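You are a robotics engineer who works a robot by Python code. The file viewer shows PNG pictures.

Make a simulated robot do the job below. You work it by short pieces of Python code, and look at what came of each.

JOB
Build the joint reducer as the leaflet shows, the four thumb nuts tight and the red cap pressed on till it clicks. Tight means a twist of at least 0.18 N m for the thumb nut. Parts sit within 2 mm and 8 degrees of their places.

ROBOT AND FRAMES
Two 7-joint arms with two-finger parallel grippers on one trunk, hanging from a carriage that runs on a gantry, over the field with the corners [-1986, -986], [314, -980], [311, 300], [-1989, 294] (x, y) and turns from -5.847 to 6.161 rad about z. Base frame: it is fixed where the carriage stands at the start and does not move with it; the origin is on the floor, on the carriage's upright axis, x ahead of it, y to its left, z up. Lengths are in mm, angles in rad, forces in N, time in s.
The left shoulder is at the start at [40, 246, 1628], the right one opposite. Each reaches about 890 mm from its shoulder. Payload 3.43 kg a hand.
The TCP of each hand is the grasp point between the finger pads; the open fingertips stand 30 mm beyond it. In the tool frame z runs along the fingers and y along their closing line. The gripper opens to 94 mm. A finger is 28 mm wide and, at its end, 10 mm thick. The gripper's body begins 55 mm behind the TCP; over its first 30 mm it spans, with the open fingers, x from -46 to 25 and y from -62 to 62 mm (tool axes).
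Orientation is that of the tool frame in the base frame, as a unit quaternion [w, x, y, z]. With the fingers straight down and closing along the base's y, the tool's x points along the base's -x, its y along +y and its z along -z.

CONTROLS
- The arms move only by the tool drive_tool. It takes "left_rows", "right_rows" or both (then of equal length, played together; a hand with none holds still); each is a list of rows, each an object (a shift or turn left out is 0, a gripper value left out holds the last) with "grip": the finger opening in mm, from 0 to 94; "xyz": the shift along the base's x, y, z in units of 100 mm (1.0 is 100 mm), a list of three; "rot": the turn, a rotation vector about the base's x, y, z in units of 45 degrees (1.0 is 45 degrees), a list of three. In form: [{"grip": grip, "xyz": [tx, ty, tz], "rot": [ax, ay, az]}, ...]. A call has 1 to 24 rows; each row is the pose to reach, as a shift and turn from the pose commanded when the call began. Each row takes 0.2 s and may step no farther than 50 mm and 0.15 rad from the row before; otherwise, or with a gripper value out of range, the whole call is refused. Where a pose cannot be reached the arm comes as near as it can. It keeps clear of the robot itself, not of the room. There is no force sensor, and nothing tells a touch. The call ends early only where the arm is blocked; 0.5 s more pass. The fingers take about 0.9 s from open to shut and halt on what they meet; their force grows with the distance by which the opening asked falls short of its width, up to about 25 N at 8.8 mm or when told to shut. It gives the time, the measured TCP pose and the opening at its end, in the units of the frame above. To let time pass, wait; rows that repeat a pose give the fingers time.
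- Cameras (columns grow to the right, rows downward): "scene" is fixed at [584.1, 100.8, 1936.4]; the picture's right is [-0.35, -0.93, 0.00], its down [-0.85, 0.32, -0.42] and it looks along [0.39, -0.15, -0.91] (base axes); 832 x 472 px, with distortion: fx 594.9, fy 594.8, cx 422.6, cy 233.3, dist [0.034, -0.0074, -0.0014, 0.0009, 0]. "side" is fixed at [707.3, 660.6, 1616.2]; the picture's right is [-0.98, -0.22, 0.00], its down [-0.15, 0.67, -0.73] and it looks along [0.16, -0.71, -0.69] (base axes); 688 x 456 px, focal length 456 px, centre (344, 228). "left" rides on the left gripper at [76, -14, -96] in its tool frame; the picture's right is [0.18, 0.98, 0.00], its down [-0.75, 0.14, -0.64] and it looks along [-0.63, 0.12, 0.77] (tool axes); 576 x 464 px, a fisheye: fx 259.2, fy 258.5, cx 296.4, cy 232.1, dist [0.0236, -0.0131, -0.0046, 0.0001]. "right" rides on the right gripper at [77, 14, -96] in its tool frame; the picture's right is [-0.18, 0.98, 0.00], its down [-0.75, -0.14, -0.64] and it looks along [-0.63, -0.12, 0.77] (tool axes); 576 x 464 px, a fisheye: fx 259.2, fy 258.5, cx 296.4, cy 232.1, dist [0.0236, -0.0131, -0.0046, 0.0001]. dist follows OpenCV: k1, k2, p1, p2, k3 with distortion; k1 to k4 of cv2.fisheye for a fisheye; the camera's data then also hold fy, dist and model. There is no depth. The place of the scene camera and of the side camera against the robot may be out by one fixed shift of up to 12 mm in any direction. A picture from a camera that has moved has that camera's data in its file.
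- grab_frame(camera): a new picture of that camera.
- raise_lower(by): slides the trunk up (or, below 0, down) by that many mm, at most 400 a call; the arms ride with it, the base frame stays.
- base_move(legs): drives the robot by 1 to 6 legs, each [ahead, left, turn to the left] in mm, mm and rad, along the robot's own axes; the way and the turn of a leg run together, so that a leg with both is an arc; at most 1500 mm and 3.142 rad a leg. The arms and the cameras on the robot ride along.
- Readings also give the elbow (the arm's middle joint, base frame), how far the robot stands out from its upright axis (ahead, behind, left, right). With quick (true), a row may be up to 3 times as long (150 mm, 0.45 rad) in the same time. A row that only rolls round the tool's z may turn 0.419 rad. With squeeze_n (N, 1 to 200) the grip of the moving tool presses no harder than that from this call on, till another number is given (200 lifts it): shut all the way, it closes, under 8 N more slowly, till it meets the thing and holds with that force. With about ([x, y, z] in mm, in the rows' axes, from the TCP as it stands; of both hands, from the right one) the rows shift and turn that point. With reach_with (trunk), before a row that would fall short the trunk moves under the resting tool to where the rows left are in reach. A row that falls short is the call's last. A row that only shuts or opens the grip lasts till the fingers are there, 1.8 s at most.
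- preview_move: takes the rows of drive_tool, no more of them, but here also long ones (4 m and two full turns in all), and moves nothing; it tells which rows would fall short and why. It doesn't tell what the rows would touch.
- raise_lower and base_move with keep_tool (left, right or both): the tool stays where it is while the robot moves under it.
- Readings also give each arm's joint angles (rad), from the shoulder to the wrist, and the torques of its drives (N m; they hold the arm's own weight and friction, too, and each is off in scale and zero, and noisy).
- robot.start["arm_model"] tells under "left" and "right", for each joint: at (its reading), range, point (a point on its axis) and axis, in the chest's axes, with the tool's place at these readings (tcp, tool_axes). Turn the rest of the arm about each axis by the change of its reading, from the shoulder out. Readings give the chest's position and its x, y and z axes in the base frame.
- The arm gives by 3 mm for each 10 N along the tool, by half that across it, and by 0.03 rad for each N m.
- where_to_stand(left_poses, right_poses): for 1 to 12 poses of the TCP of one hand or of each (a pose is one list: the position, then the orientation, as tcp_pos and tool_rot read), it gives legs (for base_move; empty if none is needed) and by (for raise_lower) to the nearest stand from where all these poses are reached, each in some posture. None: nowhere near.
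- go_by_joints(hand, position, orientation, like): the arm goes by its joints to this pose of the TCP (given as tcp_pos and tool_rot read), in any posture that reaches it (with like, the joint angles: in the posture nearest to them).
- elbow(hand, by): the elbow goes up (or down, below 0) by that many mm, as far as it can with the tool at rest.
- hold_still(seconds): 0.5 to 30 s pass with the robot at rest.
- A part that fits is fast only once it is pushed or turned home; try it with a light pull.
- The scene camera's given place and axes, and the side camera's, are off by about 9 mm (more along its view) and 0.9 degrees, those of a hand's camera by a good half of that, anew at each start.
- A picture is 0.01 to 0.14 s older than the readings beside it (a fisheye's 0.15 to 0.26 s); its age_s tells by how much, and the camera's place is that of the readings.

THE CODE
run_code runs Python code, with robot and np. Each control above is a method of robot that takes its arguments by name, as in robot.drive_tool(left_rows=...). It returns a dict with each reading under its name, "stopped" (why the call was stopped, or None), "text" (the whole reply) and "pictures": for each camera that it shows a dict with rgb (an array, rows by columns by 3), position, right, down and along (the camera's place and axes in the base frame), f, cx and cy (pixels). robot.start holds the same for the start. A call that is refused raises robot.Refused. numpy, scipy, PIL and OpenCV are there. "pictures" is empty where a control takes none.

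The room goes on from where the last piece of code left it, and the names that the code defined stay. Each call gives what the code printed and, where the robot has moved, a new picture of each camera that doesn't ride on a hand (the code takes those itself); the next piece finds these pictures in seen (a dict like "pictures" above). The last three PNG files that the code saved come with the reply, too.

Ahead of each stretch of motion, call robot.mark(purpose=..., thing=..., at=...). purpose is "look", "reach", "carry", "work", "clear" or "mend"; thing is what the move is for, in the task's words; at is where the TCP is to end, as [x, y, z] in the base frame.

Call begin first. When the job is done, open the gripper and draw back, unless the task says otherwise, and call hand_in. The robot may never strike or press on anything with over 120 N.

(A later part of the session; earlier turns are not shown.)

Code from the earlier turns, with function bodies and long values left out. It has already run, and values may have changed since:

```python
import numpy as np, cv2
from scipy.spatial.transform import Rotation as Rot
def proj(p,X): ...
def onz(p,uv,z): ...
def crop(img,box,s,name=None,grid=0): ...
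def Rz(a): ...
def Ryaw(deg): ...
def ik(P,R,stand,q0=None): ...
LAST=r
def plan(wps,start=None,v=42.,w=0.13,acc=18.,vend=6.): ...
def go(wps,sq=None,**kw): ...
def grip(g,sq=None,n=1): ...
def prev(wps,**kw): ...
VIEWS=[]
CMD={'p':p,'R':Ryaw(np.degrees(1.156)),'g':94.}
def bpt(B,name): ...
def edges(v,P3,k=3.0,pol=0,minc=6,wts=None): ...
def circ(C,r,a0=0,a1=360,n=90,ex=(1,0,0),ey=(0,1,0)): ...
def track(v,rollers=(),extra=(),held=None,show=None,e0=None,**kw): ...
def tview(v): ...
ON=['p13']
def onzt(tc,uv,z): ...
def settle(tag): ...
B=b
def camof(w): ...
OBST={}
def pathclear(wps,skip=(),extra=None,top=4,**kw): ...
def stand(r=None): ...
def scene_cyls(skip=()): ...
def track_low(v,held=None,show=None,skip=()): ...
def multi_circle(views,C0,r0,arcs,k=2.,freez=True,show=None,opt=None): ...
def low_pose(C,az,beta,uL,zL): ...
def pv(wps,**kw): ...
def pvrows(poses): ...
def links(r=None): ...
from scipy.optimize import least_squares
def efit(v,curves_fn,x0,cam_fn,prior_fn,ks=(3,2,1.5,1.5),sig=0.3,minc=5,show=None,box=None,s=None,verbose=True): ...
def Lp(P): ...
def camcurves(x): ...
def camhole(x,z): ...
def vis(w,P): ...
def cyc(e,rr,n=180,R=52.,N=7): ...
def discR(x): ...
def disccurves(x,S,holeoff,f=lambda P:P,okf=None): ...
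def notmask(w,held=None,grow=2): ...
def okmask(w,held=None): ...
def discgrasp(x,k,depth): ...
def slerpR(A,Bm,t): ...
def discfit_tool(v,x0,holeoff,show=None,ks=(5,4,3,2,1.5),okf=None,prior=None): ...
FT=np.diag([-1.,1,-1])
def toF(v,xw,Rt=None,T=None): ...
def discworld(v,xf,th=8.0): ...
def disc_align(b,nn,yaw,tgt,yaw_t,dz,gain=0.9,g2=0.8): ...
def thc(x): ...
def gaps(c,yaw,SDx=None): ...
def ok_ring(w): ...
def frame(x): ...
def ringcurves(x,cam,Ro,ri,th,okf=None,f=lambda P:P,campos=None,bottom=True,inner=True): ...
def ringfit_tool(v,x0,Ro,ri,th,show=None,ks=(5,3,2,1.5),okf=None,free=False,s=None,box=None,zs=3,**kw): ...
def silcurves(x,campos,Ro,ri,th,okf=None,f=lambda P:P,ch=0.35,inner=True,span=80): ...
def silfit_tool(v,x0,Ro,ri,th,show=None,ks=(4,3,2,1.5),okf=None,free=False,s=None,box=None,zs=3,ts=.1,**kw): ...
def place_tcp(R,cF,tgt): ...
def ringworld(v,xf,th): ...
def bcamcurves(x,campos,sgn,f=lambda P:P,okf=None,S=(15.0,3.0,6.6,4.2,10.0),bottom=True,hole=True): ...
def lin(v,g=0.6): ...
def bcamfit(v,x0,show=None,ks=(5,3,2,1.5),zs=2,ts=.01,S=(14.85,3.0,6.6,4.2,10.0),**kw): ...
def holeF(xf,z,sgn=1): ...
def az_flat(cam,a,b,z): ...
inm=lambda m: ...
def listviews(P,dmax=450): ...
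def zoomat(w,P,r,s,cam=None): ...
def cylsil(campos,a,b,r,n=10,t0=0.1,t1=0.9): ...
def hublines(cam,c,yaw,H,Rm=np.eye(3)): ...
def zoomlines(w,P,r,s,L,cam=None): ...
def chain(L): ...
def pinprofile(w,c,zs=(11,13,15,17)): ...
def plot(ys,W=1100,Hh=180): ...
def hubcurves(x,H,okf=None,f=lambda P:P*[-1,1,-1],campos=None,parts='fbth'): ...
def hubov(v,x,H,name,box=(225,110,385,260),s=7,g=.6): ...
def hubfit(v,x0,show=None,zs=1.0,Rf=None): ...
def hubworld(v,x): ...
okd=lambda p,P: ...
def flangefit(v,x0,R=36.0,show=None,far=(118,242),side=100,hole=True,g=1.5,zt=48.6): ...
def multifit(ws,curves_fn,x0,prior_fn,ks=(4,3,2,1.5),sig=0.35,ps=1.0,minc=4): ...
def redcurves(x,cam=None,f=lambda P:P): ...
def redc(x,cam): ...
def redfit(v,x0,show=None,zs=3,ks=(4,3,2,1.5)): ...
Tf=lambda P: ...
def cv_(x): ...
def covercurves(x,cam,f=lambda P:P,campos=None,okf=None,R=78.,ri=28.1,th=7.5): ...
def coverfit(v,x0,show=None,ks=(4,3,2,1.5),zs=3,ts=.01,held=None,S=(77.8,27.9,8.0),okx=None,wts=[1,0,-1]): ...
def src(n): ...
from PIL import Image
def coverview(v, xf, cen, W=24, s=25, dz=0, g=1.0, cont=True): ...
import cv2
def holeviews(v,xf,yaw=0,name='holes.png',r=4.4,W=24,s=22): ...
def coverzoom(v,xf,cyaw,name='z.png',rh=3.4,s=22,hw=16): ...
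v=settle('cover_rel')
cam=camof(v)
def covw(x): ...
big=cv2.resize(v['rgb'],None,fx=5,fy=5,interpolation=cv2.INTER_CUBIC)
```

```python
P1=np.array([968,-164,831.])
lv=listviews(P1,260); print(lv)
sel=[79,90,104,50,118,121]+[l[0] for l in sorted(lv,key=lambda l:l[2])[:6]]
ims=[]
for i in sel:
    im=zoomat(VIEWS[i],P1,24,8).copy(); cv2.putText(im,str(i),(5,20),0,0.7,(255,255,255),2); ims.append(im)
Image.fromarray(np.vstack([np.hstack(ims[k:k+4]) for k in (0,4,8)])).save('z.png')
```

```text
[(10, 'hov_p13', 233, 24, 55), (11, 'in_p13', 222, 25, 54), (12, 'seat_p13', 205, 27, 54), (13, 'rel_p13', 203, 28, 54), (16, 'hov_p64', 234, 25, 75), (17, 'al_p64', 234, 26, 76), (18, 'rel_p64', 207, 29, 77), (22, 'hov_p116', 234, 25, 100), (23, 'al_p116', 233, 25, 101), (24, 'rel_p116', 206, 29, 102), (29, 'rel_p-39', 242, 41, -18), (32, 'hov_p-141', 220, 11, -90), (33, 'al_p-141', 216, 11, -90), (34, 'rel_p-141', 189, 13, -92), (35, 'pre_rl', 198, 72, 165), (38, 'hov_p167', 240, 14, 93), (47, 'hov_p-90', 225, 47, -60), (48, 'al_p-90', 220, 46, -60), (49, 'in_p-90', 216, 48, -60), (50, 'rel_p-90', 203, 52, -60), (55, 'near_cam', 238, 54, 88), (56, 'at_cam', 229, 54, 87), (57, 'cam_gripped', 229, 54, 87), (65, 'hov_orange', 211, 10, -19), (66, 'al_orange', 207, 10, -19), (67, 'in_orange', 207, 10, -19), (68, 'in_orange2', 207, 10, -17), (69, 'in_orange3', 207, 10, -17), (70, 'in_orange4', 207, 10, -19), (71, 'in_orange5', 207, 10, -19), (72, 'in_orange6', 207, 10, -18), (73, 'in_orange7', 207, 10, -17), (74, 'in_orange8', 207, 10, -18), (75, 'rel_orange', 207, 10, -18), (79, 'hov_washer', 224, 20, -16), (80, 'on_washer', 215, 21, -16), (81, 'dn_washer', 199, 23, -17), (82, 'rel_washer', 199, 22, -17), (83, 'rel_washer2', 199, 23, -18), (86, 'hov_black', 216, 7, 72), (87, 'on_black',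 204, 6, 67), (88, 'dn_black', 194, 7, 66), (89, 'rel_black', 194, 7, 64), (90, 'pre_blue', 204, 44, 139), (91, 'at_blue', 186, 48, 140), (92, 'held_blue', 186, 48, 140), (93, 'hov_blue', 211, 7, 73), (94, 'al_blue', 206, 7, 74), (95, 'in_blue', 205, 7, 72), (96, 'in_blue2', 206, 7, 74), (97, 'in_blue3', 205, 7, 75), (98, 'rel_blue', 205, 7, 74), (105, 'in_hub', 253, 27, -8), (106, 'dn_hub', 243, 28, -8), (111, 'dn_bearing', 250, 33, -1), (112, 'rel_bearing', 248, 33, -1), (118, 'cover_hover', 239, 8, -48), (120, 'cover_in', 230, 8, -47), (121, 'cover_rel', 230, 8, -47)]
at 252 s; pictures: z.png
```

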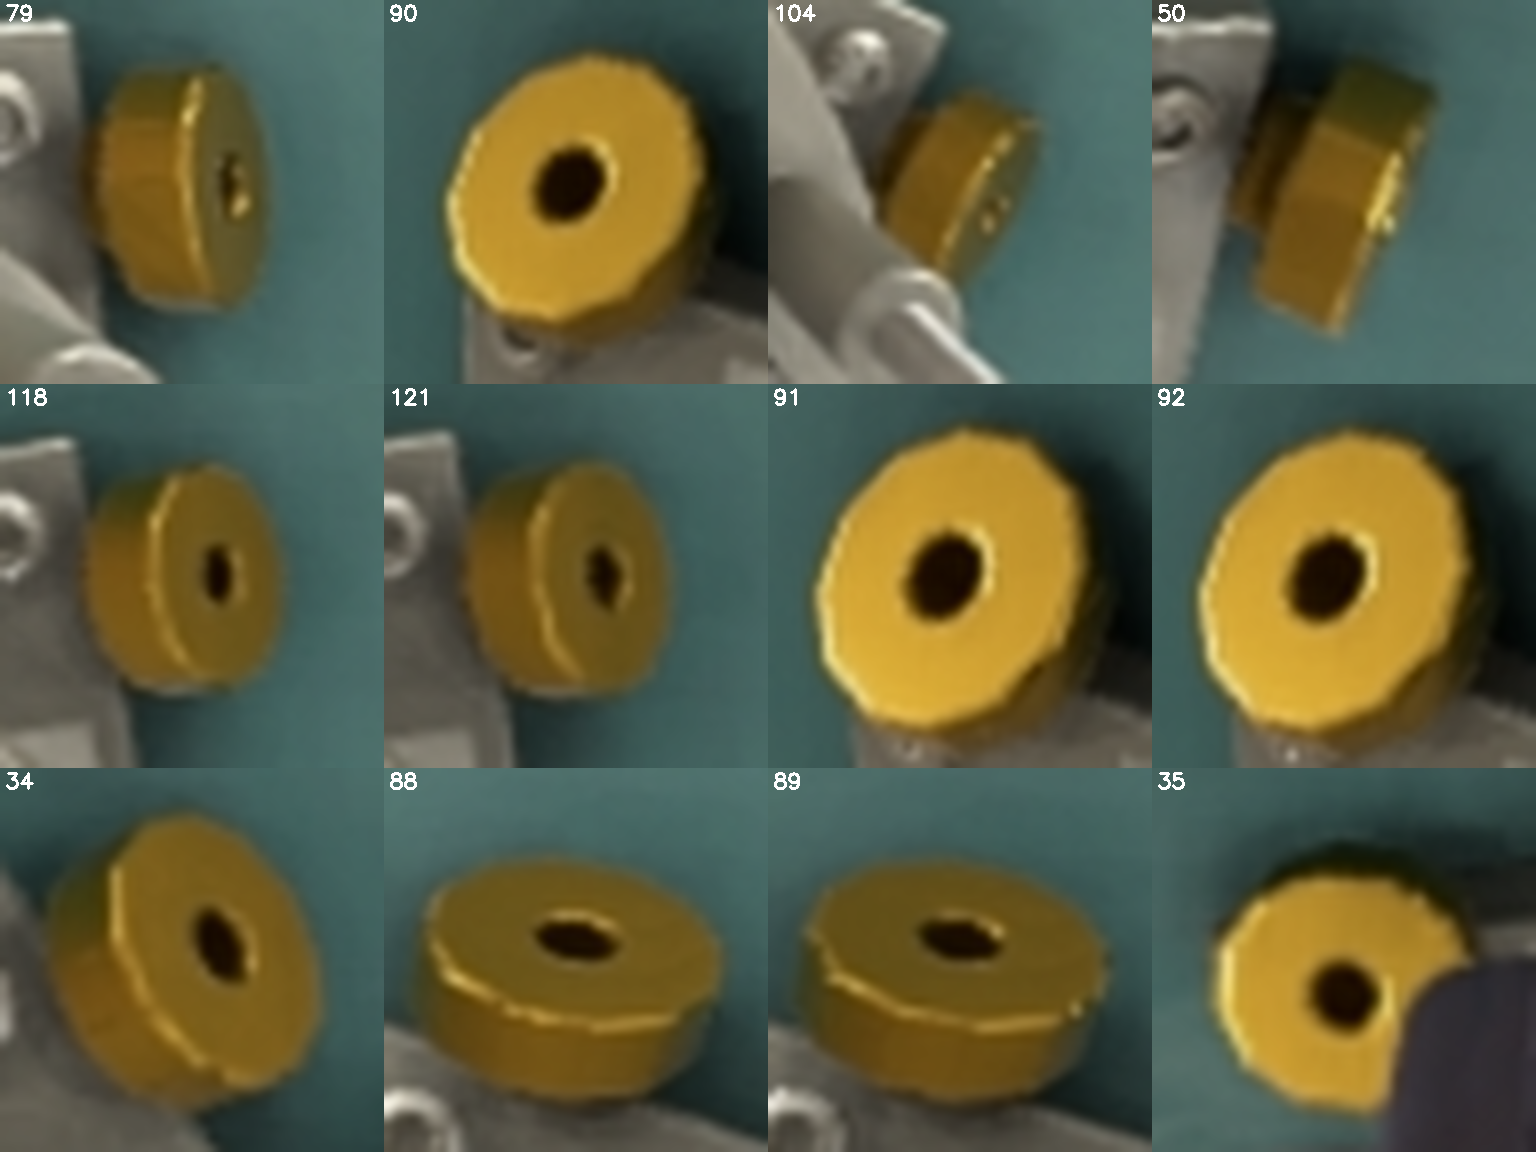

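```python
NS=dict(R=13.0,H=9.0,rc=8.0,hc=6.0,rh=3.3)
def nutR(x): # x: c(3), tilt rotvec(2), roll
    return Rot.from_rotvec([x[3],x[4],0]).as_matrix()@Rz(x[5])
def nutsegs(cl,S,hole=True,collar=True):
    """list of (kind,fn(S)->local pts) for silhouette as seen from local camera position cl"""
    out=[]; a=np.radians(np.arange(13)*30+15.)
    def V(S,i,z): return np.array([S['R']*np.cos(a[i]),S['R']*np.sin(a[i]),z])
    am=np.radians(np.arange(12)*30+30.); ap=S['R']*np.cos(np.radians(15))
    side=[(cl[0]*np.cos(t)+cl[1]*np.sin(t))>ap for t in am]
    top=cl[2]>0; bot=cl[2]<-S['H']
    tt=np.array([.2,.5,.8])[:,None]
    for i in range(12):
        if side[i]!=top: out.append(('t',lambda S,i=i:(V(S,i,-0.25)*(1-tt)+V(S,i+1,-0.25)*tt)*[.99,.99,1]))
        if side[i]!=bot: out.append(('b',lambda S,i=i:(V(S,i,-S['H']+.25)*(1-tt)+V(S,i+1,-S['H']+.25)*tt)*[.99,.99,1]))
        if side[i]!=side[i-1]: out.append(('v',lambda S,i=i:V(S,i,0)*(1-tt)+V(S,i,-S['H'])*tt))
    def hid(P):
        # hidden or backed by head
        ts=np.linspace(-.25,.25,101)[:,None,None]; Q=P[None]+(cl-P)[None]*ts
        return ((np.hypot(Q[...,0],Q[...,1])<S['R']+.6)&(Q[...,2]<.6)&(Q[...,2]>-S['H']-.6)).any(0)
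    if collar:
        az=np.arctan2(cl[1],cl[0])
        for t0 in np.radians([-75,-45,-15,15,45,75]):
            an=az+t0+np.radians([-10,0,10]); fn=lambda S,an=an:np.c_[S['rc']*np.cos(an),S['rc']*np.sin(an),np.full(3,-S['H']-S['hc']+.2)]
            if not hid(fn(S)).any(): out.append(('c',fn))
        for sg in (1,-1):
            an=az+sg*np.arccos(min(1,S['rc']/np.hypot(cl[0],cl[1]))); fn=lambda S,an=an:np.c_[np.full(3,S['rc']*np.cos(an)),np.full(3,S['rc']*np.sin(an)),-S['H']-S['hc']*np.array([.5,.7,.85])]
            if not hid(fn(S)).any(): out.append(('cs',fn))
    if hole and cl[2]/np.linalg.norm(cl)>0.45:
        for t0 in np.radians(np.arange(6)*60.):
            an=t0+np.radians([-20,0,20]); out.append(('h',lambda S,an=an:np.c_[S['rh']*np.cos(an),S['rh']*np.sin(an),np.full(3,-0.5)]))
    return out
def nutfit(ws,x0,S=None,freeS=(),prior=None,ks=(4,3,2,1.5,1.5),tool=False,okx=None,ps=1.0,sig=0.3,name=None,zr=24,zs=8,minc=5,hole=True,useS=True,kinds=None):
    S=dict(S or NS); n=6+len(freeS); multi=len(ws)>1
    x=np.r_[x0[:6],[S[k] for k in freeS],np.zeros(3*len(ws) if multi else 0)]
    cams=[tview(w) if tool else camof(w) for w in ws]; sgn=np.array([-1,1,-1.]) if tool else np.ones(3)
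    def Sx(x): d=dict(S); d.update(dict(zip(freeS,x[6:n]))); return d
    def cam_(j,x):
        c=dict(cams[j]); c['rgbf']=ws[j]['rgbf']
        if multi: c['position']=c['position']+x[n+3*j:n+3*j+3]
        return c
    W=lambda x,P:(P@nutR(x).T+x[:3])*sgn
    oks=[okmask(w) if okx is None or okx.get('mask',True) else (lambda p,P:np.ones(len(p),bool)) for w in ws]
    for k in ks:
        M=[]
        for j,w in enumerate(ws):
            c=cam_(j,x); cl=nutR(x).T@(c['position']*sgn-x[:3]); Mj=[]
            for kind,fn in nutsegs(cl,Sx(x),hole=hole):
                if kinds and kind not in kinds: continue
                P=W(x,fn(Sx(x)))
                uv,ok,st=edges(c,P,k=min(k,2) if kind=='h' else k,pol=0,minc=minc,wts=[1,0,-1] if kind!='h' else [.6,.4,0])
                p=proj(c,P); t=np.gradient(p,axis=0); nr=np.stack([t[:,1],-t[:,0]],1); nr/=np.linalg.norm(nr,axis=1)[:,None]+1e-9
                ok=ok&oks[j](p,P)
                if okx and okx.get('f'): ok=ok&okx['f'](p,P,j)
                if ok.any(): Mj.append((fn,uv,ok,nr,np.sqrt(np.clip(np.linalg.norm(t,axis=1)/2.5,0.05,1))))
            M.append(Mj)
        def res(x):
            r=[]; s_=Sx(x)
            for j,w in enumerate(ws):
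                if M[j]:
                    c=cam_(j,x); P=W(x,np.vstack([m[0](s_) for m in M[j]])); uv,ok,nr,wt=[np.concatenate([m[q] for m in M[j]]) for q in (1,2,3,4)]
                    d=((uv-proj(c,P))*nr).sum(1)[ok]; r.append(d/np.sqrt(np.sqrt(1+(d/sig/1.5)**2))*wt[ok]/sig)
                if multi: r.append(x[n+3*j:n+3*j+3]/(ps*(0.5 if w.get('e') is not None else 1.2)))
            r.append((x[6:n]-[S[k] for k in freeS])/1.0); r.append([(x[5]-x0[5])/1.0])
            if prior: r.append(np.atleast_1d(prior(x)))
            return np.concatenate(r)
        so=least_squares(res,x,x_scale='jac'); x=so.x
    sg=np.sqrt(np.diag(np.linalg.pinv(so.jac.T@so.jac)))[:n]
    ax=nutR(x)[:,2]
    print('nutfit n',len(so.fun),'rms',np.sqrt(np.mean(so.fun**2)).round(2),'c',x[:3].round(2),'tilt',np.degrees(x[3:5]).round(2),'roll',np.degrees(x[5]).round(1),'sg',sg[:3].round(2),np.degrees(sg[3:6]).round(2),{k:round(Sx(x)[k],2) for k in freeS})
    if name:
        ims=[]
        for j,w in enumerate(ws):
            c=cam_(j,x); cl=nutR(x).T@(c['position']*sgn-x[:3]); L=[proj(c,W(x,fn(Sx(x)))) for kind,fn in nutsegs(cl,Sx(x))]
            ctr=W(x,np.array([[0,0,-5.]]))[0]; im=zoomlines(w,ctr,zr,zs,L,cam=c); u=proj(c,ctr); o=np.array([int(u[0]-zr),int(u[1]-zr)])
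            for m in M[j]:
                for q in m[1][m[2]]: cv2.circle(im,tuple(np.round((q-o+.5)*zs-.5).astype(int)),2,(255,0,255),-1)
            ims.append(im)
        nc=min(4,len(ims))
        while len(ims)%nc: ims.append(ims[0]*0)
        Image.fromarray(np.vstack([np.hstack(ims[k:k+nc]) for k in range(0,len(ims),nc)])).save(name)
    return x[:6],Sx(x)
ws=[VIEWS[i] for i in (79,91,50,121,34,89,13,24)]
best=None
for roll in (0,0.26):
    x,S_=nutfit(ws,np.array([964.5,-163.5,833.,0,-np.radians(55),roll]),freeS=('R','H','rc','hc','rh'),name='fit%d.png'%(roll>0),ks=(5,4,3,2,1.5,1.5))
```

```text
nutfit n 447 rms 0.72 c [ 965.5  -164.98  833.99] tilt [ -0.12 -50.31] roll 6.9 sg [0.2  0.2  0.43] [0.3  0.3  0.77] {'R': np.float64(12.67), 'H': np.float64(9.05), 'rc': np.float64(6.71), 'hc': np.float64(4.62), 'rh': np.float64(3.19)}
nutfit n 445 rms 0.7 c [ 965.51 -165.    833.94] tilt [ -0.33 -50.28] roll 10.5 sg [0.2  0.2  0.43] [0.3  0.3  0.75] {'R': np.float64(12.66), 'H': np.float64(9.05), 'rc': np.float64(6.72), 'hc': np.float64(4.63), 'rh': np.float64(3.17)}
at 252 s; pictures: fit0.png, fit1.png
```

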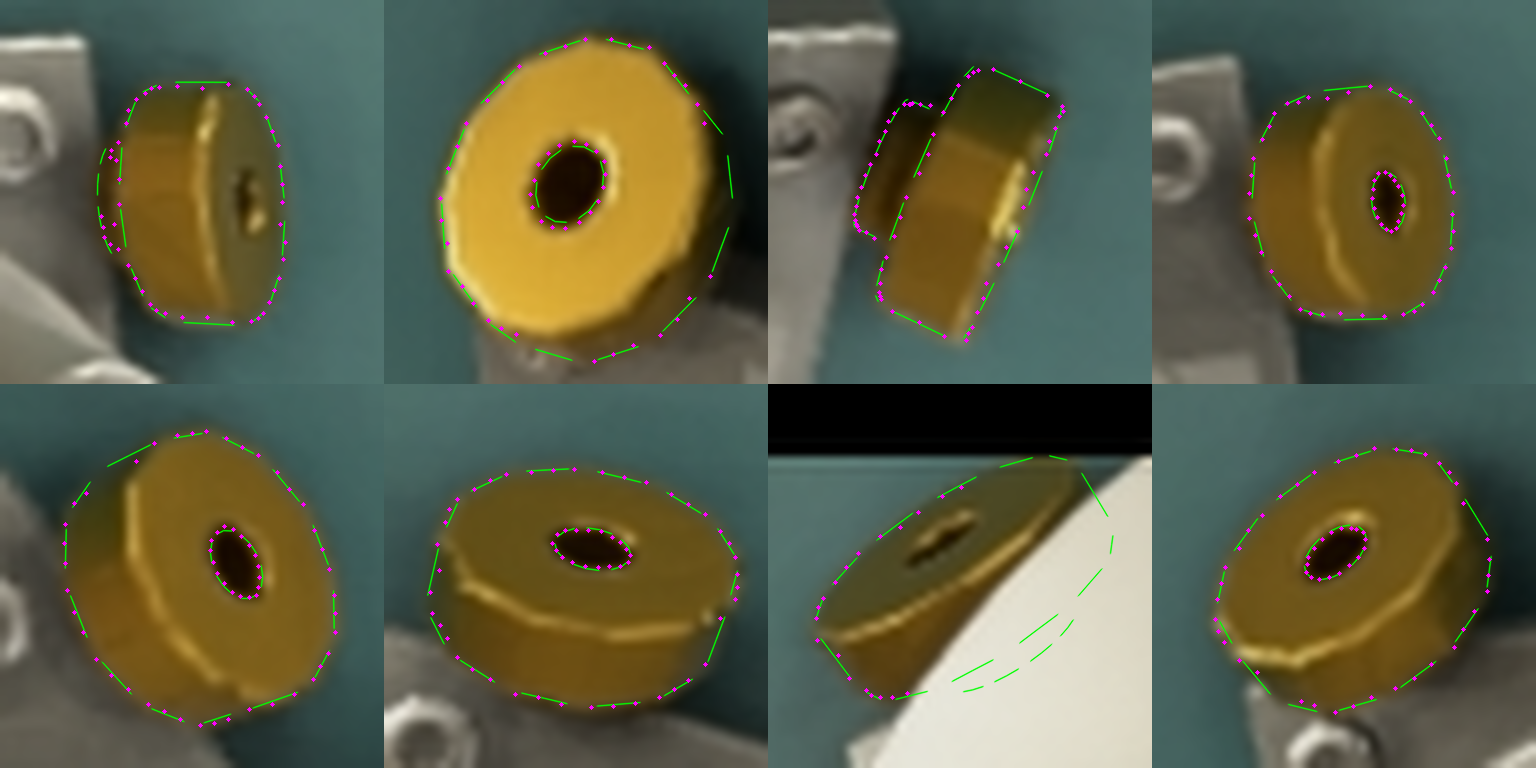

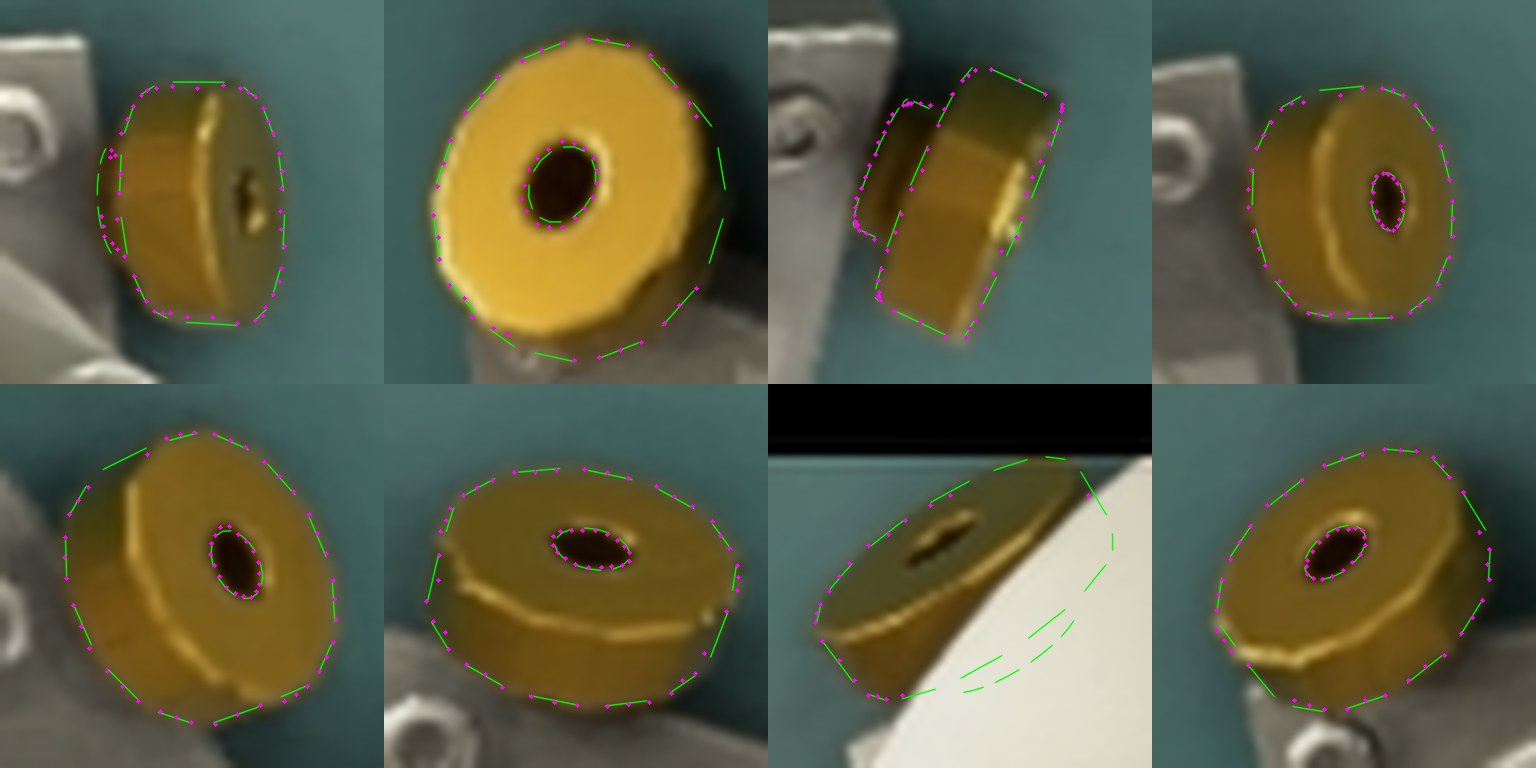

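```python
NS=dict(R=12.7,H=9.05,rc=6.8,hc=4.9,rh=3.2)
xn1=x.copy()
am=robot.start['arm_model']['right']; print([ (j['range']) for j in am['joints']] if 'joints' in am else am)
for P in ([966,-505,841.],[931,-563,833.]):
    print(listviews(np.array(P),420))
ims=[]
for P in ([966,-505,838.],[931,-563,830.]):
    lv=sorted(listviews(np.array(P),420),key=lambda l:l[2])[:4]
    row=[]
    for l in lv:
        im=zoomat(VIEWS[l[0]],P,24,8).copy(); cv2.putText(im,str(l[0]),(5,20),0,0.7,(255,255,255),2); row.append(im)
    while len(row)<4: row.append(np.zeros((384,384,3),np.uint8))
    ims.append(np.hstack(row))
Image.fromarray(np.vstack(ims)).save('z.png')
```

```text
{'at': [0.46024, 0.01937, 0.07732, 1.28369, -0.09268, -1.74446, 0.01326], 'range': [[-1.15192, 2.96706], [-0.40143, 2.56563], [-2.56563, 2.56563], [0.03491, 2.51327], [-1.46608, 1.46608], [-2.00713, 2.00713], [-3.00197, 3.00197]], 'point': [[40.0, -173.2, 0.0], [40.0, -246.2, 0.0], [85.1, -248.1, -91.0], [218.4, -255.1, -289.6], [501.7, -277.5, -271.6], [578.7, -276.5, -258.0], [578.7, -276.4, -313.0]], 'axis': [[0.0, -1.0, 0.0], [-0.8959, 0.0, -0.4442], [0.4441, -0.0193, -0.8958], [-0.0777, -0.9968, -0.017], [0.1732, 0.0033, -0.9849], [0.0135, -0.9999, -0.001], [0.0004, 0.001, -1.0]], 'slides': [False, False, False, False, False, False, False], 'tcp': [578.7, -276.3, -448.0], 'tool_axes': [[-1.0, -0.0003, -0.0004], [-0.0003, 1.0, 0.001], [0.0004, 0.001, -1.0]]}
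[(48, 'al_p-90', 258, 56, 68), (49, 'in_p-90', 254, 58, 67), (50, 'rel_p-90', 245, 62, 67), (100, 'post_base', 301, 31, -24), (101, 'over_hub', 301, 31, -24), (102, 'at_hub', 220, 45, -27), (103, 'held_hub', 221, 45, -27)]
[(47, 'hov_p-90', 319, 61, 64), (48, 'al_p-90', 320, 62, 65), (49, 'in_p-90', 317, 63, 65), (50, 'rel_p-90', 309, 66, 65), (100, 'post_base', 319, 33, -2), (101, 'over_hub', 319, 33, -2)]
at 252 s; pictures: z.png
```

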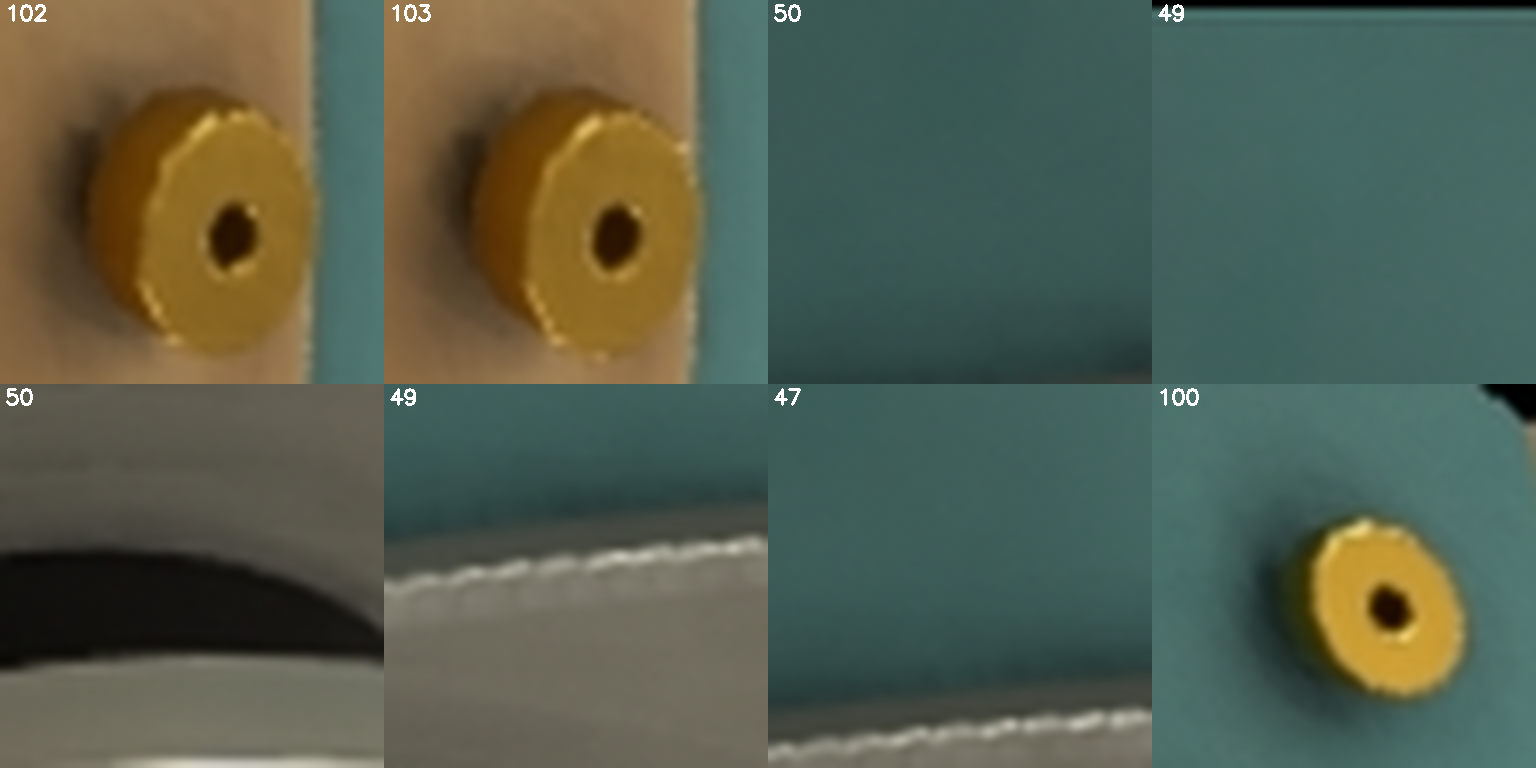

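```python
lvl=lambda z,zs=0.5:(lambda x:np.r_[(x[2]-z)/zs,x[3:5]/0.005])
xn2,_=nutfit([VIEWS[101],VIEWS[102]],np.array([964,-506,841.3,0,0,0.]),prior=lvl(841.3,1.0),name='fit0.png',ks=(6,4,3,2,1.5))
xn3,_=nutfit([VIEWS[101]],np.array([928.5,-561,833.,0,0,0.]),prior=lvl(833),name='fit1.png',ks=(6,4,3,2,1.5))
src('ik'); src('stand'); print(stand())
print(OBST.keys() if isinstance(OBST,dict) else OBST)
```

```text
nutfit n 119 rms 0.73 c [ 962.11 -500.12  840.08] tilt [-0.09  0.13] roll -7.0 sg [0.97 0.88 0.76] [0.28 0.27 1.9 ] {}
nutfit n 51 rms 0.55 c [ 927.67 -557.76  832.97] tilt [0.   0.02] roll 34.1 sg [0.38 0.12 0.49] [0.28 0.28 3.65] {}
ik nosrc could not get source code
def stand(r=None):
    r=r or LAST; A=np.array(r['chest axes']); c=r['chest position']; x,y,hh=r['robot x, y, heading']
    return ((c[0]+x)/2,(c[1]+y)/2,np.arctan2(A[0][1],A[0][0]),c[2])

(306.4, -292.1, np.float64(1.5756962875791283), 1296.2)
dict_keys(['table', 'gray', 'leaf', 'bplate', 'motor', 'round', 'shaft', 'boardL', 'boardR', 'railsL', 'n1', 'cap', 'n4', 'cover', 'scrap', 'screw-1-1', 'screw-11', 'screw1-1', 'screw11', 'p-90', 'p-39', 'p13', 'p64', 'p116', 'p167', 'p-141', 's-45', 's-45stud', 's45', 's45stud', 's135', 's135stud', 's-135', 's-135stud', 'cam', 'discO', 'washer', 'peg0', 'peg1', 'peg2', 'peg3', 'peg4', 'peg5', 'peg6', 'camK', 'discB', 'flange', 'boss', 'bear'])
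at 252 s; pictures: fit0.png, fit1.png
```

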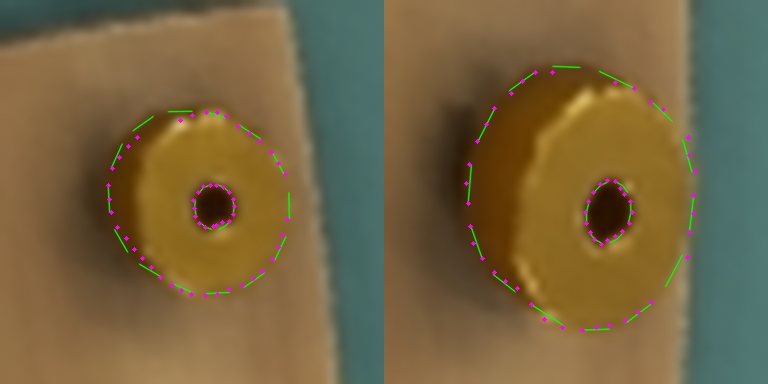

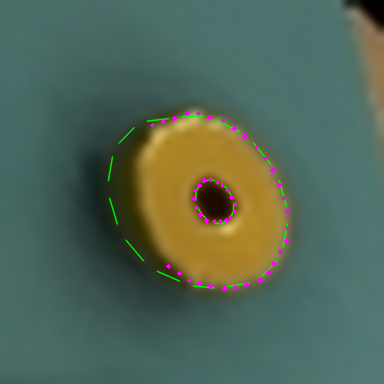

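```python
STUD={k:np.array([*bpt(B,k+':t')[:2],927.]) for k in ('s45','s135','s-135','s-45')}
print(STUD)
q=np.array(LAST['right_joint angles'])
for nm,P in (('n2',[962,-500,863.]),('n3',[928,-558,856.]),('s45',[*STUD['s45'][:2],955]),('s135',[*STUD['s135'][:2],955]),('s-135',[*STUD['s-135'][:2],955]),('s-45',[*STUD['s-45'][:2],955])):
    for yw in (180,):
        print(nm,yw,ik(np.array(P),Ryaw(yw),stand(),q))
print(OBST['cover'],OBST['n1'],OBST['boss'])
import dis
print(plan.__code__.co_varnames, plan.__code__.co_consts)
```

```text
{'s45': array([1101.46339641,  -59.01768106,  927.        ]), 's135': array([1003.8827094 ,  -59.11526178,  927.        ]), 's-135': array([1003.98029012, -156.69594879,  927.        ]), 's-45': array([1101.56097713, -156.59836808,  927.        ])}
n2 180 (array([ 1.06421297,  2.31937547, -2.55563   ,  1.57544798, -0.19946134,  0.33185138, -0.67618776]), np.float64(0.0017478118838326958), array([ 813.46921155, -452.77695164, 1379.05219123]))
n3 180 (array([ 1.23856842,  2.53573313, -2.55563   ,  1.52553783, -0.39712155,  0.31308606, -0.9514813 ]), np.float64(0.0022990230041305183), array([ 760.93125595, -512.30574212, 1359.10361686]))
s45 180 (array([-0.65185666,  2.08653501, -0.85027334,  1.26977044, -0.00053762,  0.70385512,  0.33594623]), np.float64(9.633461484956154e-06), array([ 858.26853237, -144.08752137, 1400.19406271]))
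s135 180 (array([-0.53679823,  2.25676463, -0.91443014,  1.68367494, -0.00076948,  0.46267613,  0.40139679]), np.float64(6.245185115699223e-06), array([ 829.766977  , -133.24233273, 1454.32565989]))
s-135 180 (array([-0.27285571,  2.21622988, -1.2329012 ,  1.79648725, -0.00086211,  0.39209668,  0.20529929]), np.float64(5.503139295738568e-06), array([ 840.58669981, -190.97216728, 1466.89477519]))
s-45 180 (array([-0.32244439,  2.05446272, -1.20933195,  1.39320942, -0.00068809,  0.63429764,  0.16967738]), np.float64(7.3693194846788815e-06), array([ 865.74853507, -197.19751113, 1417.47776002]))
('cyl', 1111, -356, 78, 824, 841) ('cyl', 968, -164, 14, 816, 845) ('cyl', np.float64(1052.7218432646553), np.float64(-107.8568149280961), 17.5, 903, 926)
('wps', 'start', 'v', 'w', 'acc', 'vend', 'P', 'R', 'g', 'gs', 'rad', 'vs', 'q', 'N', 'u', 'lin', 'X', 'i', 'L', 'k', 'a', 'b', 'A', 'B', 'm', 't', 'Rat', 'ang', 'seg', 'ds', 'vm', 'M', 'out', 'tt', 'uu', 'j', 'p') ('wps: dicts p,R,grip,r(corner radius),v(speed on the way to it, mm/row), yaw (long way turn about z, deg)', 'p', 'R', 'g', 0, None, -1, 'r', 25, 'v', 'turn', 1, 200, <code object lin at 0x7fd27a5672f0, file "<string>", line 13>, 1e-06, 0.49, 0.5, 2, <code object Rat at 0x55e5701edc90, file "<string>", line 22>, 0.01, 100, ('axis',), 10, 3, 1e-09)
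at 252 s; pictures: none, as the robot has not moved
```

```python
OBST['cover']=('cyl',B[0],B[1],78,906,914); OBST['boss']=('cyl',B[0],B[1],17.5,903,927.7)
for k in STUD: OBST[k+'stud']=('cyl',STUD[k][0],STUD[k][1],3,906,927)
p0=CMD['p'].copy()
hov=np.array([962.,-500.,840.5+32+20])
wps=[dict(p=p0+[0,0,22],R=CMD['R'],g=62,r=12,v=16),dict(p=[975,-300,975],R=Ryaw(148),g=46,r=60),dict(p=hov+[0,12,25],R=Ryaw(200),g=42,r=20),dict(p=hov,R=Ryaw(203),g=42,v=18)]
prev(wps,w=0.148); print(pathclear(wps))
```

```text
17 rows: every row is in reach
[(5.2, 0, 'finger', 'boss'), (18.2, 0, 'finger', 'bear'), (18.9, 0, 'finger', 'cover'), (21.5, 4, 'finger', 's-135stud')]
at 252 s; pictures: scene, side
```

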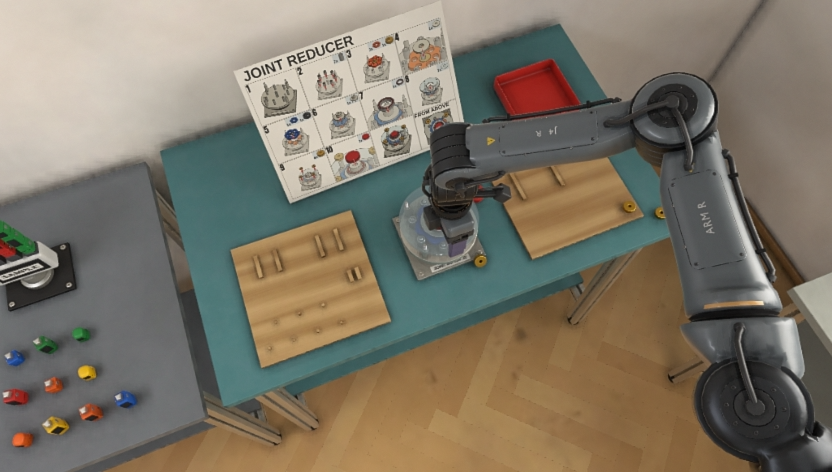

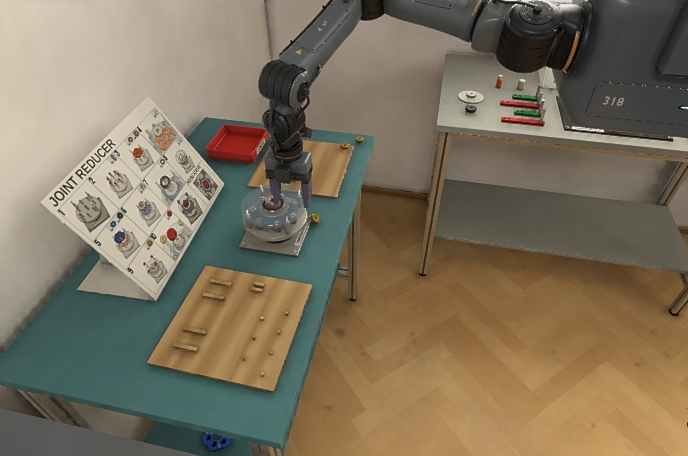

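```python
robot.mark(purpose='reach',thing='thumb nut',at=[962.,-500.,863.])
r=go(wps,w=0.148)
v=settle('over_n2')
xn2,_=nutfit([v],xn2,prior=lvl(840.5,1.0),name='fit0.png',ks=(8,5,3,2,1.5),zr=32)
Image.fromarray(v['rgb']).resize((1152,928),Image.LANCZOS).save('cur.png')
```

```text
[17 rows] t 256.1 tcp [ 960.8 -501.3  891.4] err [-1.2 -1.3 -1.1] rerr [-0.001  0.004 -0.001] gap 41.6 q [ 0.96  2.36 -2.48  1.64 -0.2   0.35 -1.08] tq [-11.37, 10.04, 1.39, -3.34, 0.21, -0.03, 0.14] chest 1295.9 
look over_n2 122 n 4 of 5 tcp [ 960.1  -500.2   892.35] err [-1.9  -0.2  -0.15] [-0.0022  0.0015 -0.0036]
nutfit n 34 rms 1.11 c [ 960.13 -503.24  840.94] tilt [ 0.02 -0.02] roll -10.6 sg [0.34 0.12 0.79] [0.28 0.29 2.3 ] {}
at 257 s; pictures: scene, side, fit0.png, cur.png
```

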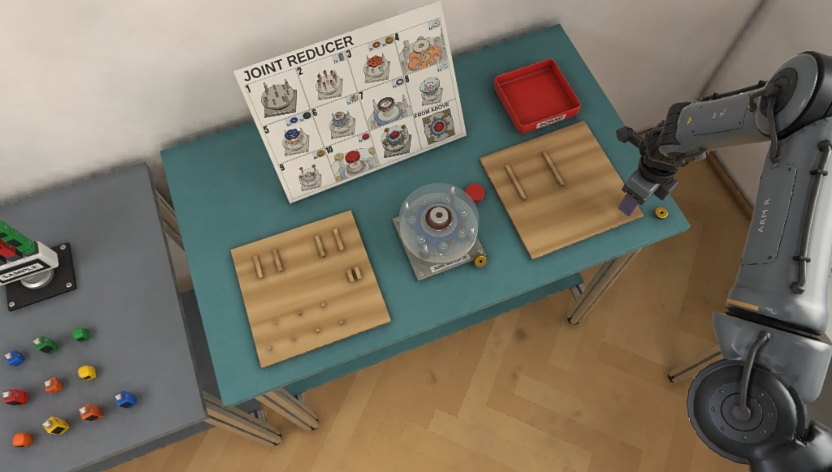

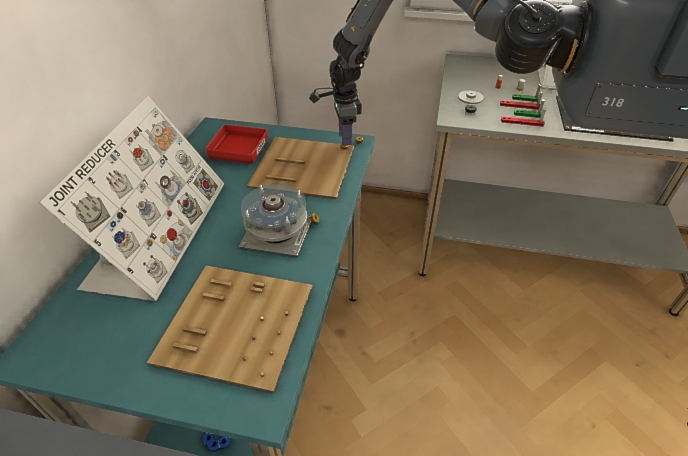

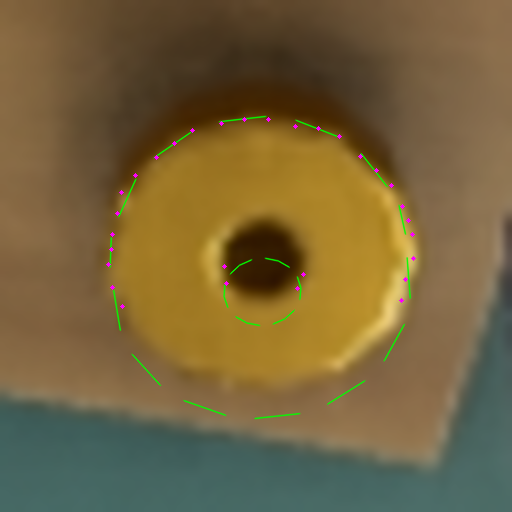

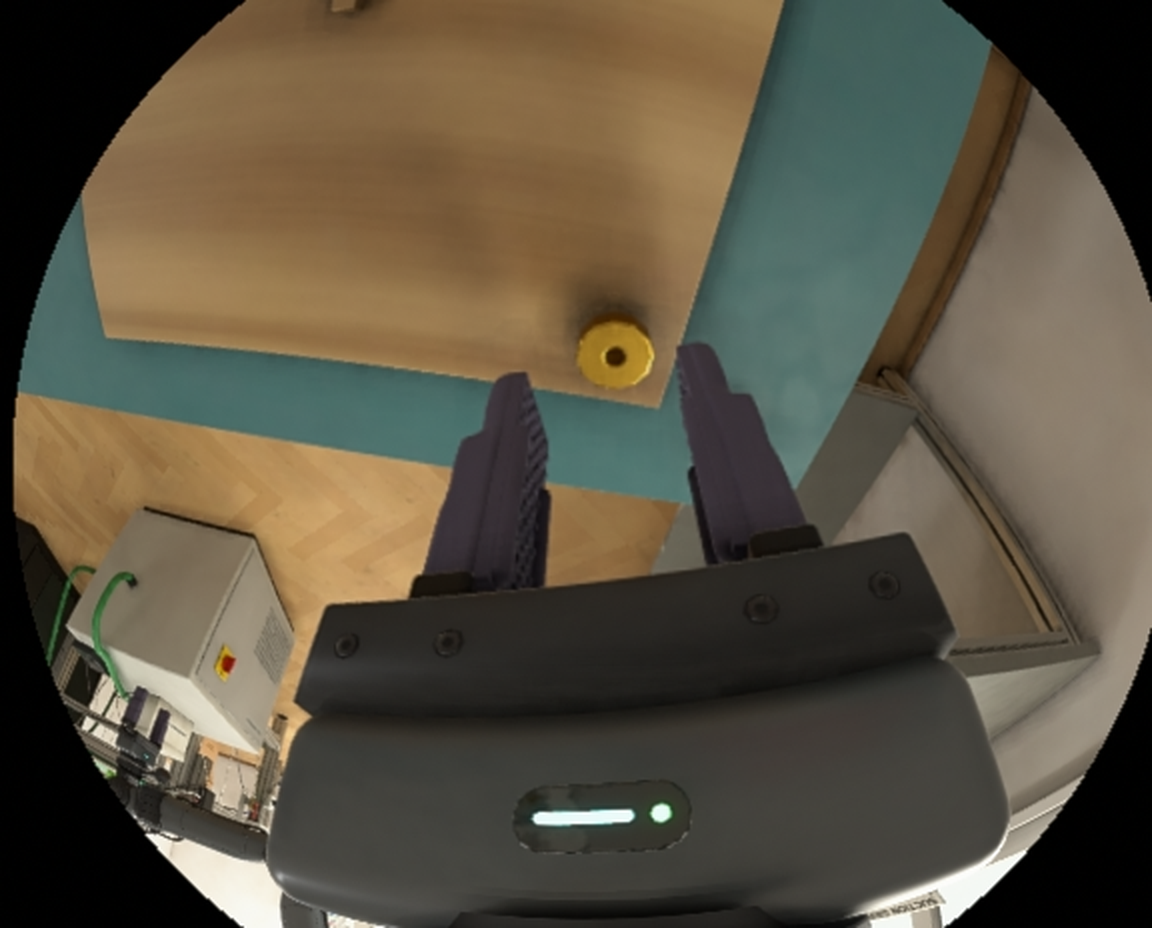

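```python
_nutsegs0=nutsegs
def nutsegs(cl,S,hole=True,collar=True):
    out=_nutsegs0(cl,S,hole,collar); a=np.radians(np.arange(13)*30+15.); am=np.radians(np.arange(12)*30+30.); ap=S['R']*np.cos(np.radians(15)); tt=np.array([.2,.5,.8])[:,None]
    V=lambda S,i,z:np.array([S['R']*np.cos(a[i]),S['R']*np.sin(a[i]),z])
    if cl[2]/np.linalg.norm(cl)>0.45:
        for i in range(12):
            if (cl[0]*np.cos(am[i])+cl[1]*np.sin(am[i]))>ap: out.append(('i',lambda S,i=i:(V(S,i,-0.4)*(1-tt)+V(S,i+1,-0.4)*tt)*[.985,.985,1]))
    return out
def holeinit(w,P,cam=None,r=9):
    cam=cam or camof(w); u=proj(cam,np.array(P,float)); x0,y0=int(u[0]-r),int(u[1]-r)
    g=cv2.GaussianBlur(w['rgbf'][...,0].astype(np.float32),(0,0),2.0)-cv2.GaussianBlur(w['rgbf'][...,0].astype(np.float32),(0,0),6.0)
    sub=g[y0:y0+2*r+1,x0:x0+2*r+1]; j,i=np.unravel_index(sub.argmin(),sub.shape); return np.array([x0+i,y0+j],float)
u=holeinit(v,xn2[:3]); c0=onz(camof(v),u,840.3); print(u,c0)
for roll in (-0.15,0.1):
    xn2,S_=nutfit([v],np.r_[c0[:2],840.8,0,0,roll],prior=lvl(840.5,1.0),name='fit0.png',ks=(2.5,2,1.5,1.5),zr=28,zs=14,kinds=('t','i','h'),minc=4)
```

```text
[308. 178.] [ 963.10903831 -503.00536724  840.3       ]
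nutfit n 58 rms 0.94 c [ 963.84 -502.19  841.88] tilt [-0.15 -0.03] roll -1.8 sg [0.25 0.1  0.5 ] [0.28 0.27 1.54] {}
nutfit n 58 rms 0.89 c [ 964.02 -502.17  842.14] tilt [-0.17 -0.02] roll -0.0 sg [0.24 0.09 0.47] [0.28 0.27 1.43] {}
at 257 s; pictures: fit0.png
```

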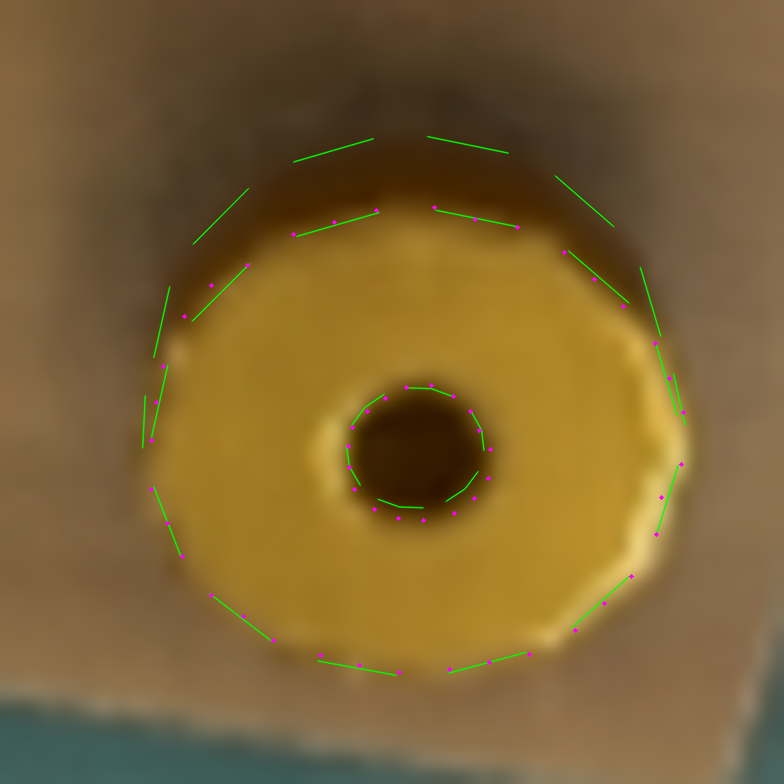

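```python
def slideray(v,x,z):
    c=camof(v)['position']; d=x[:3]-c; y=x.copy(); y[:3]=c+d*(z-c[2])/d[2]; return y
xn2=slideray(v,xn2,841.3); d=xn2[:3]-v['tcp']; print(xn2[:3],d)
r=go([dict(p=CMD['p']+[d[0],d[1],-12],R=Ryaw(210),r=8,v=12),dict(p=CMD['p']+[d[0],d[1],d[2]+22.8],R=Ryaw(210),g=38,v=12)])
v=settle('at_n2')
def nutF(v,x0,name='fit0.png',zs=1.0,ts=0.005,ks=(2.5,2,1.5,1.5),init=True,kinds=('t','i','h'),r=9):
    x0=np.array(x0,float); tv=tview(v)
    if init:
        u=holeinit(v,x0[:3]*[-1,1,-1],cam=tv,r=r); c=onzt(tv,u,-(x0[2]-0.5)); x0[:2]=[-c[0],c[1]]
    x,_=nutfit([v],x0,tool=True,prior=lambda x:np.r_[(x[2]-x0[2])/zs,(x[3:5]-x0[3:5])/ts],name=name,ks=ks,zr=34,zs=12,kinds=kinds,minc=4)
    return x
xf=nutF(v,[0,0,-22.8,0,0,0])
```

```text
[ 963.59045051 -502.30622073  841.3       ] [  3.4896188   -2.10682327 -51.04795179]
[5 rows] t 258.1 tcp [ 964.4 -501.4  863. ] err [-1.1  0.7 -1.3] rerr [-0.001  0.004 -0.002] gap 37.5 q [ 1.05  2.31 -2.56  1.57 -0.18  0.34 -1.18] tq [-11.15, 8.86, 1.15, -3.56, 0.2, -0.03, 0.14] chest 1294.2 
look at_n2 123 n 4 of 5 tcp [ 965.62 -501.3   863.42] err [ 0.13  0.81 -0.84] [ 0.0001  0.0043 -0.0037]
nutfit n 57 rms 0.93 c [  1.92   0.12 -23.23] tilt [ 0.16 -0.05] roll 0.2 sg [0.27 0.06 0.39] [0.27 0.26 1.35] {}
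at 259 s; pictures: scene, side, fit0.png
```

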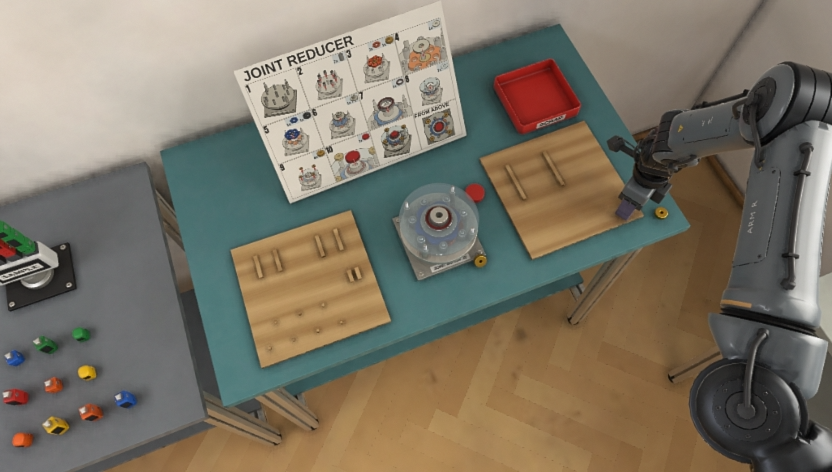

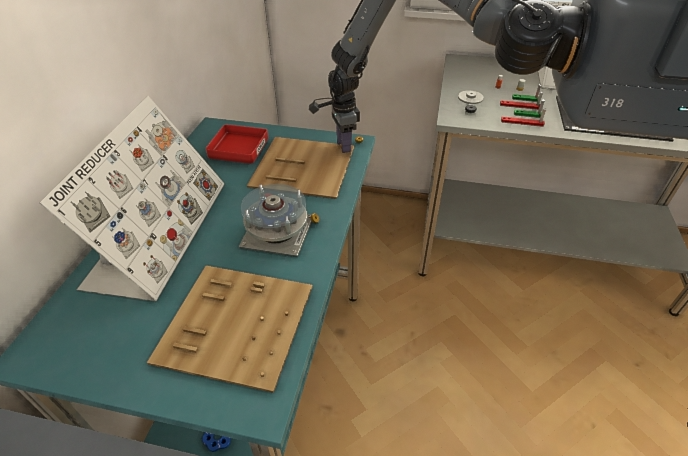

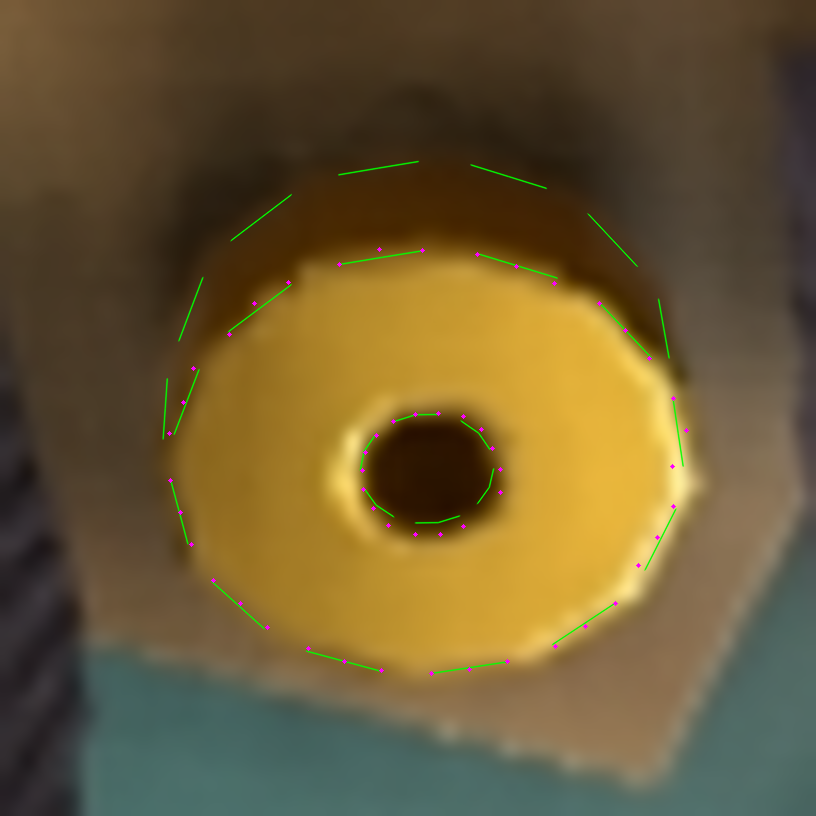

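```python
dw=CMD['R']@FT@np.array([1.7,0,0])
r=go([dict(p=CMD['p']+dw,R=CMD['R'],g=32,v=5)])
r=grip(0,200)
v=settle('held_n2')
xf=nutF(v,[0.2,0,-23.2,0,0,0],ts=0.02)
```

```text
[1 rows] t 259.5 tcp [ 964.  -502.4  863. ] err [-0.   0.6 -1.3] rerr [-0.001  0.004 -0.002] gap 31.7 q [ 1.05  2.31 -2.56  1.57 -0.18  0.34 -1.18] tq [-10.84, 9.32, 1.19, -3.51, 0.21, 0.01, 0.04] chest 1294.2 
[1 rows] t 260.3 tcp [ 964.  -502.4  862.9] err [-0.   0.6 -1.4] rerr [-0.001  0.004 -0.002] gap 24.3 q [ 1.05  2.31 -2.56  1.57 -0.18  0.34 -1.18] tq [-11.26, 8.91, 1.0, -3.27, 0.23, -0.01, 0.08] chest 1294.2 
look held_n2 124 n 4 of 5 tcp [ 962.75 -501.27  863.54] err [-1.26  1.69 -0.71] [-0.0016  0.004  -0.0036]
nutfit n 38 rms 1.05 c [  0.27   0.05 -22.85] tilt [1.13 0.78] roll 0.2 sg [0.54 0.11 0.81] [0.8  0.7  2.08] {}
at 261 s; pictures: scene, side, fit0.png
```

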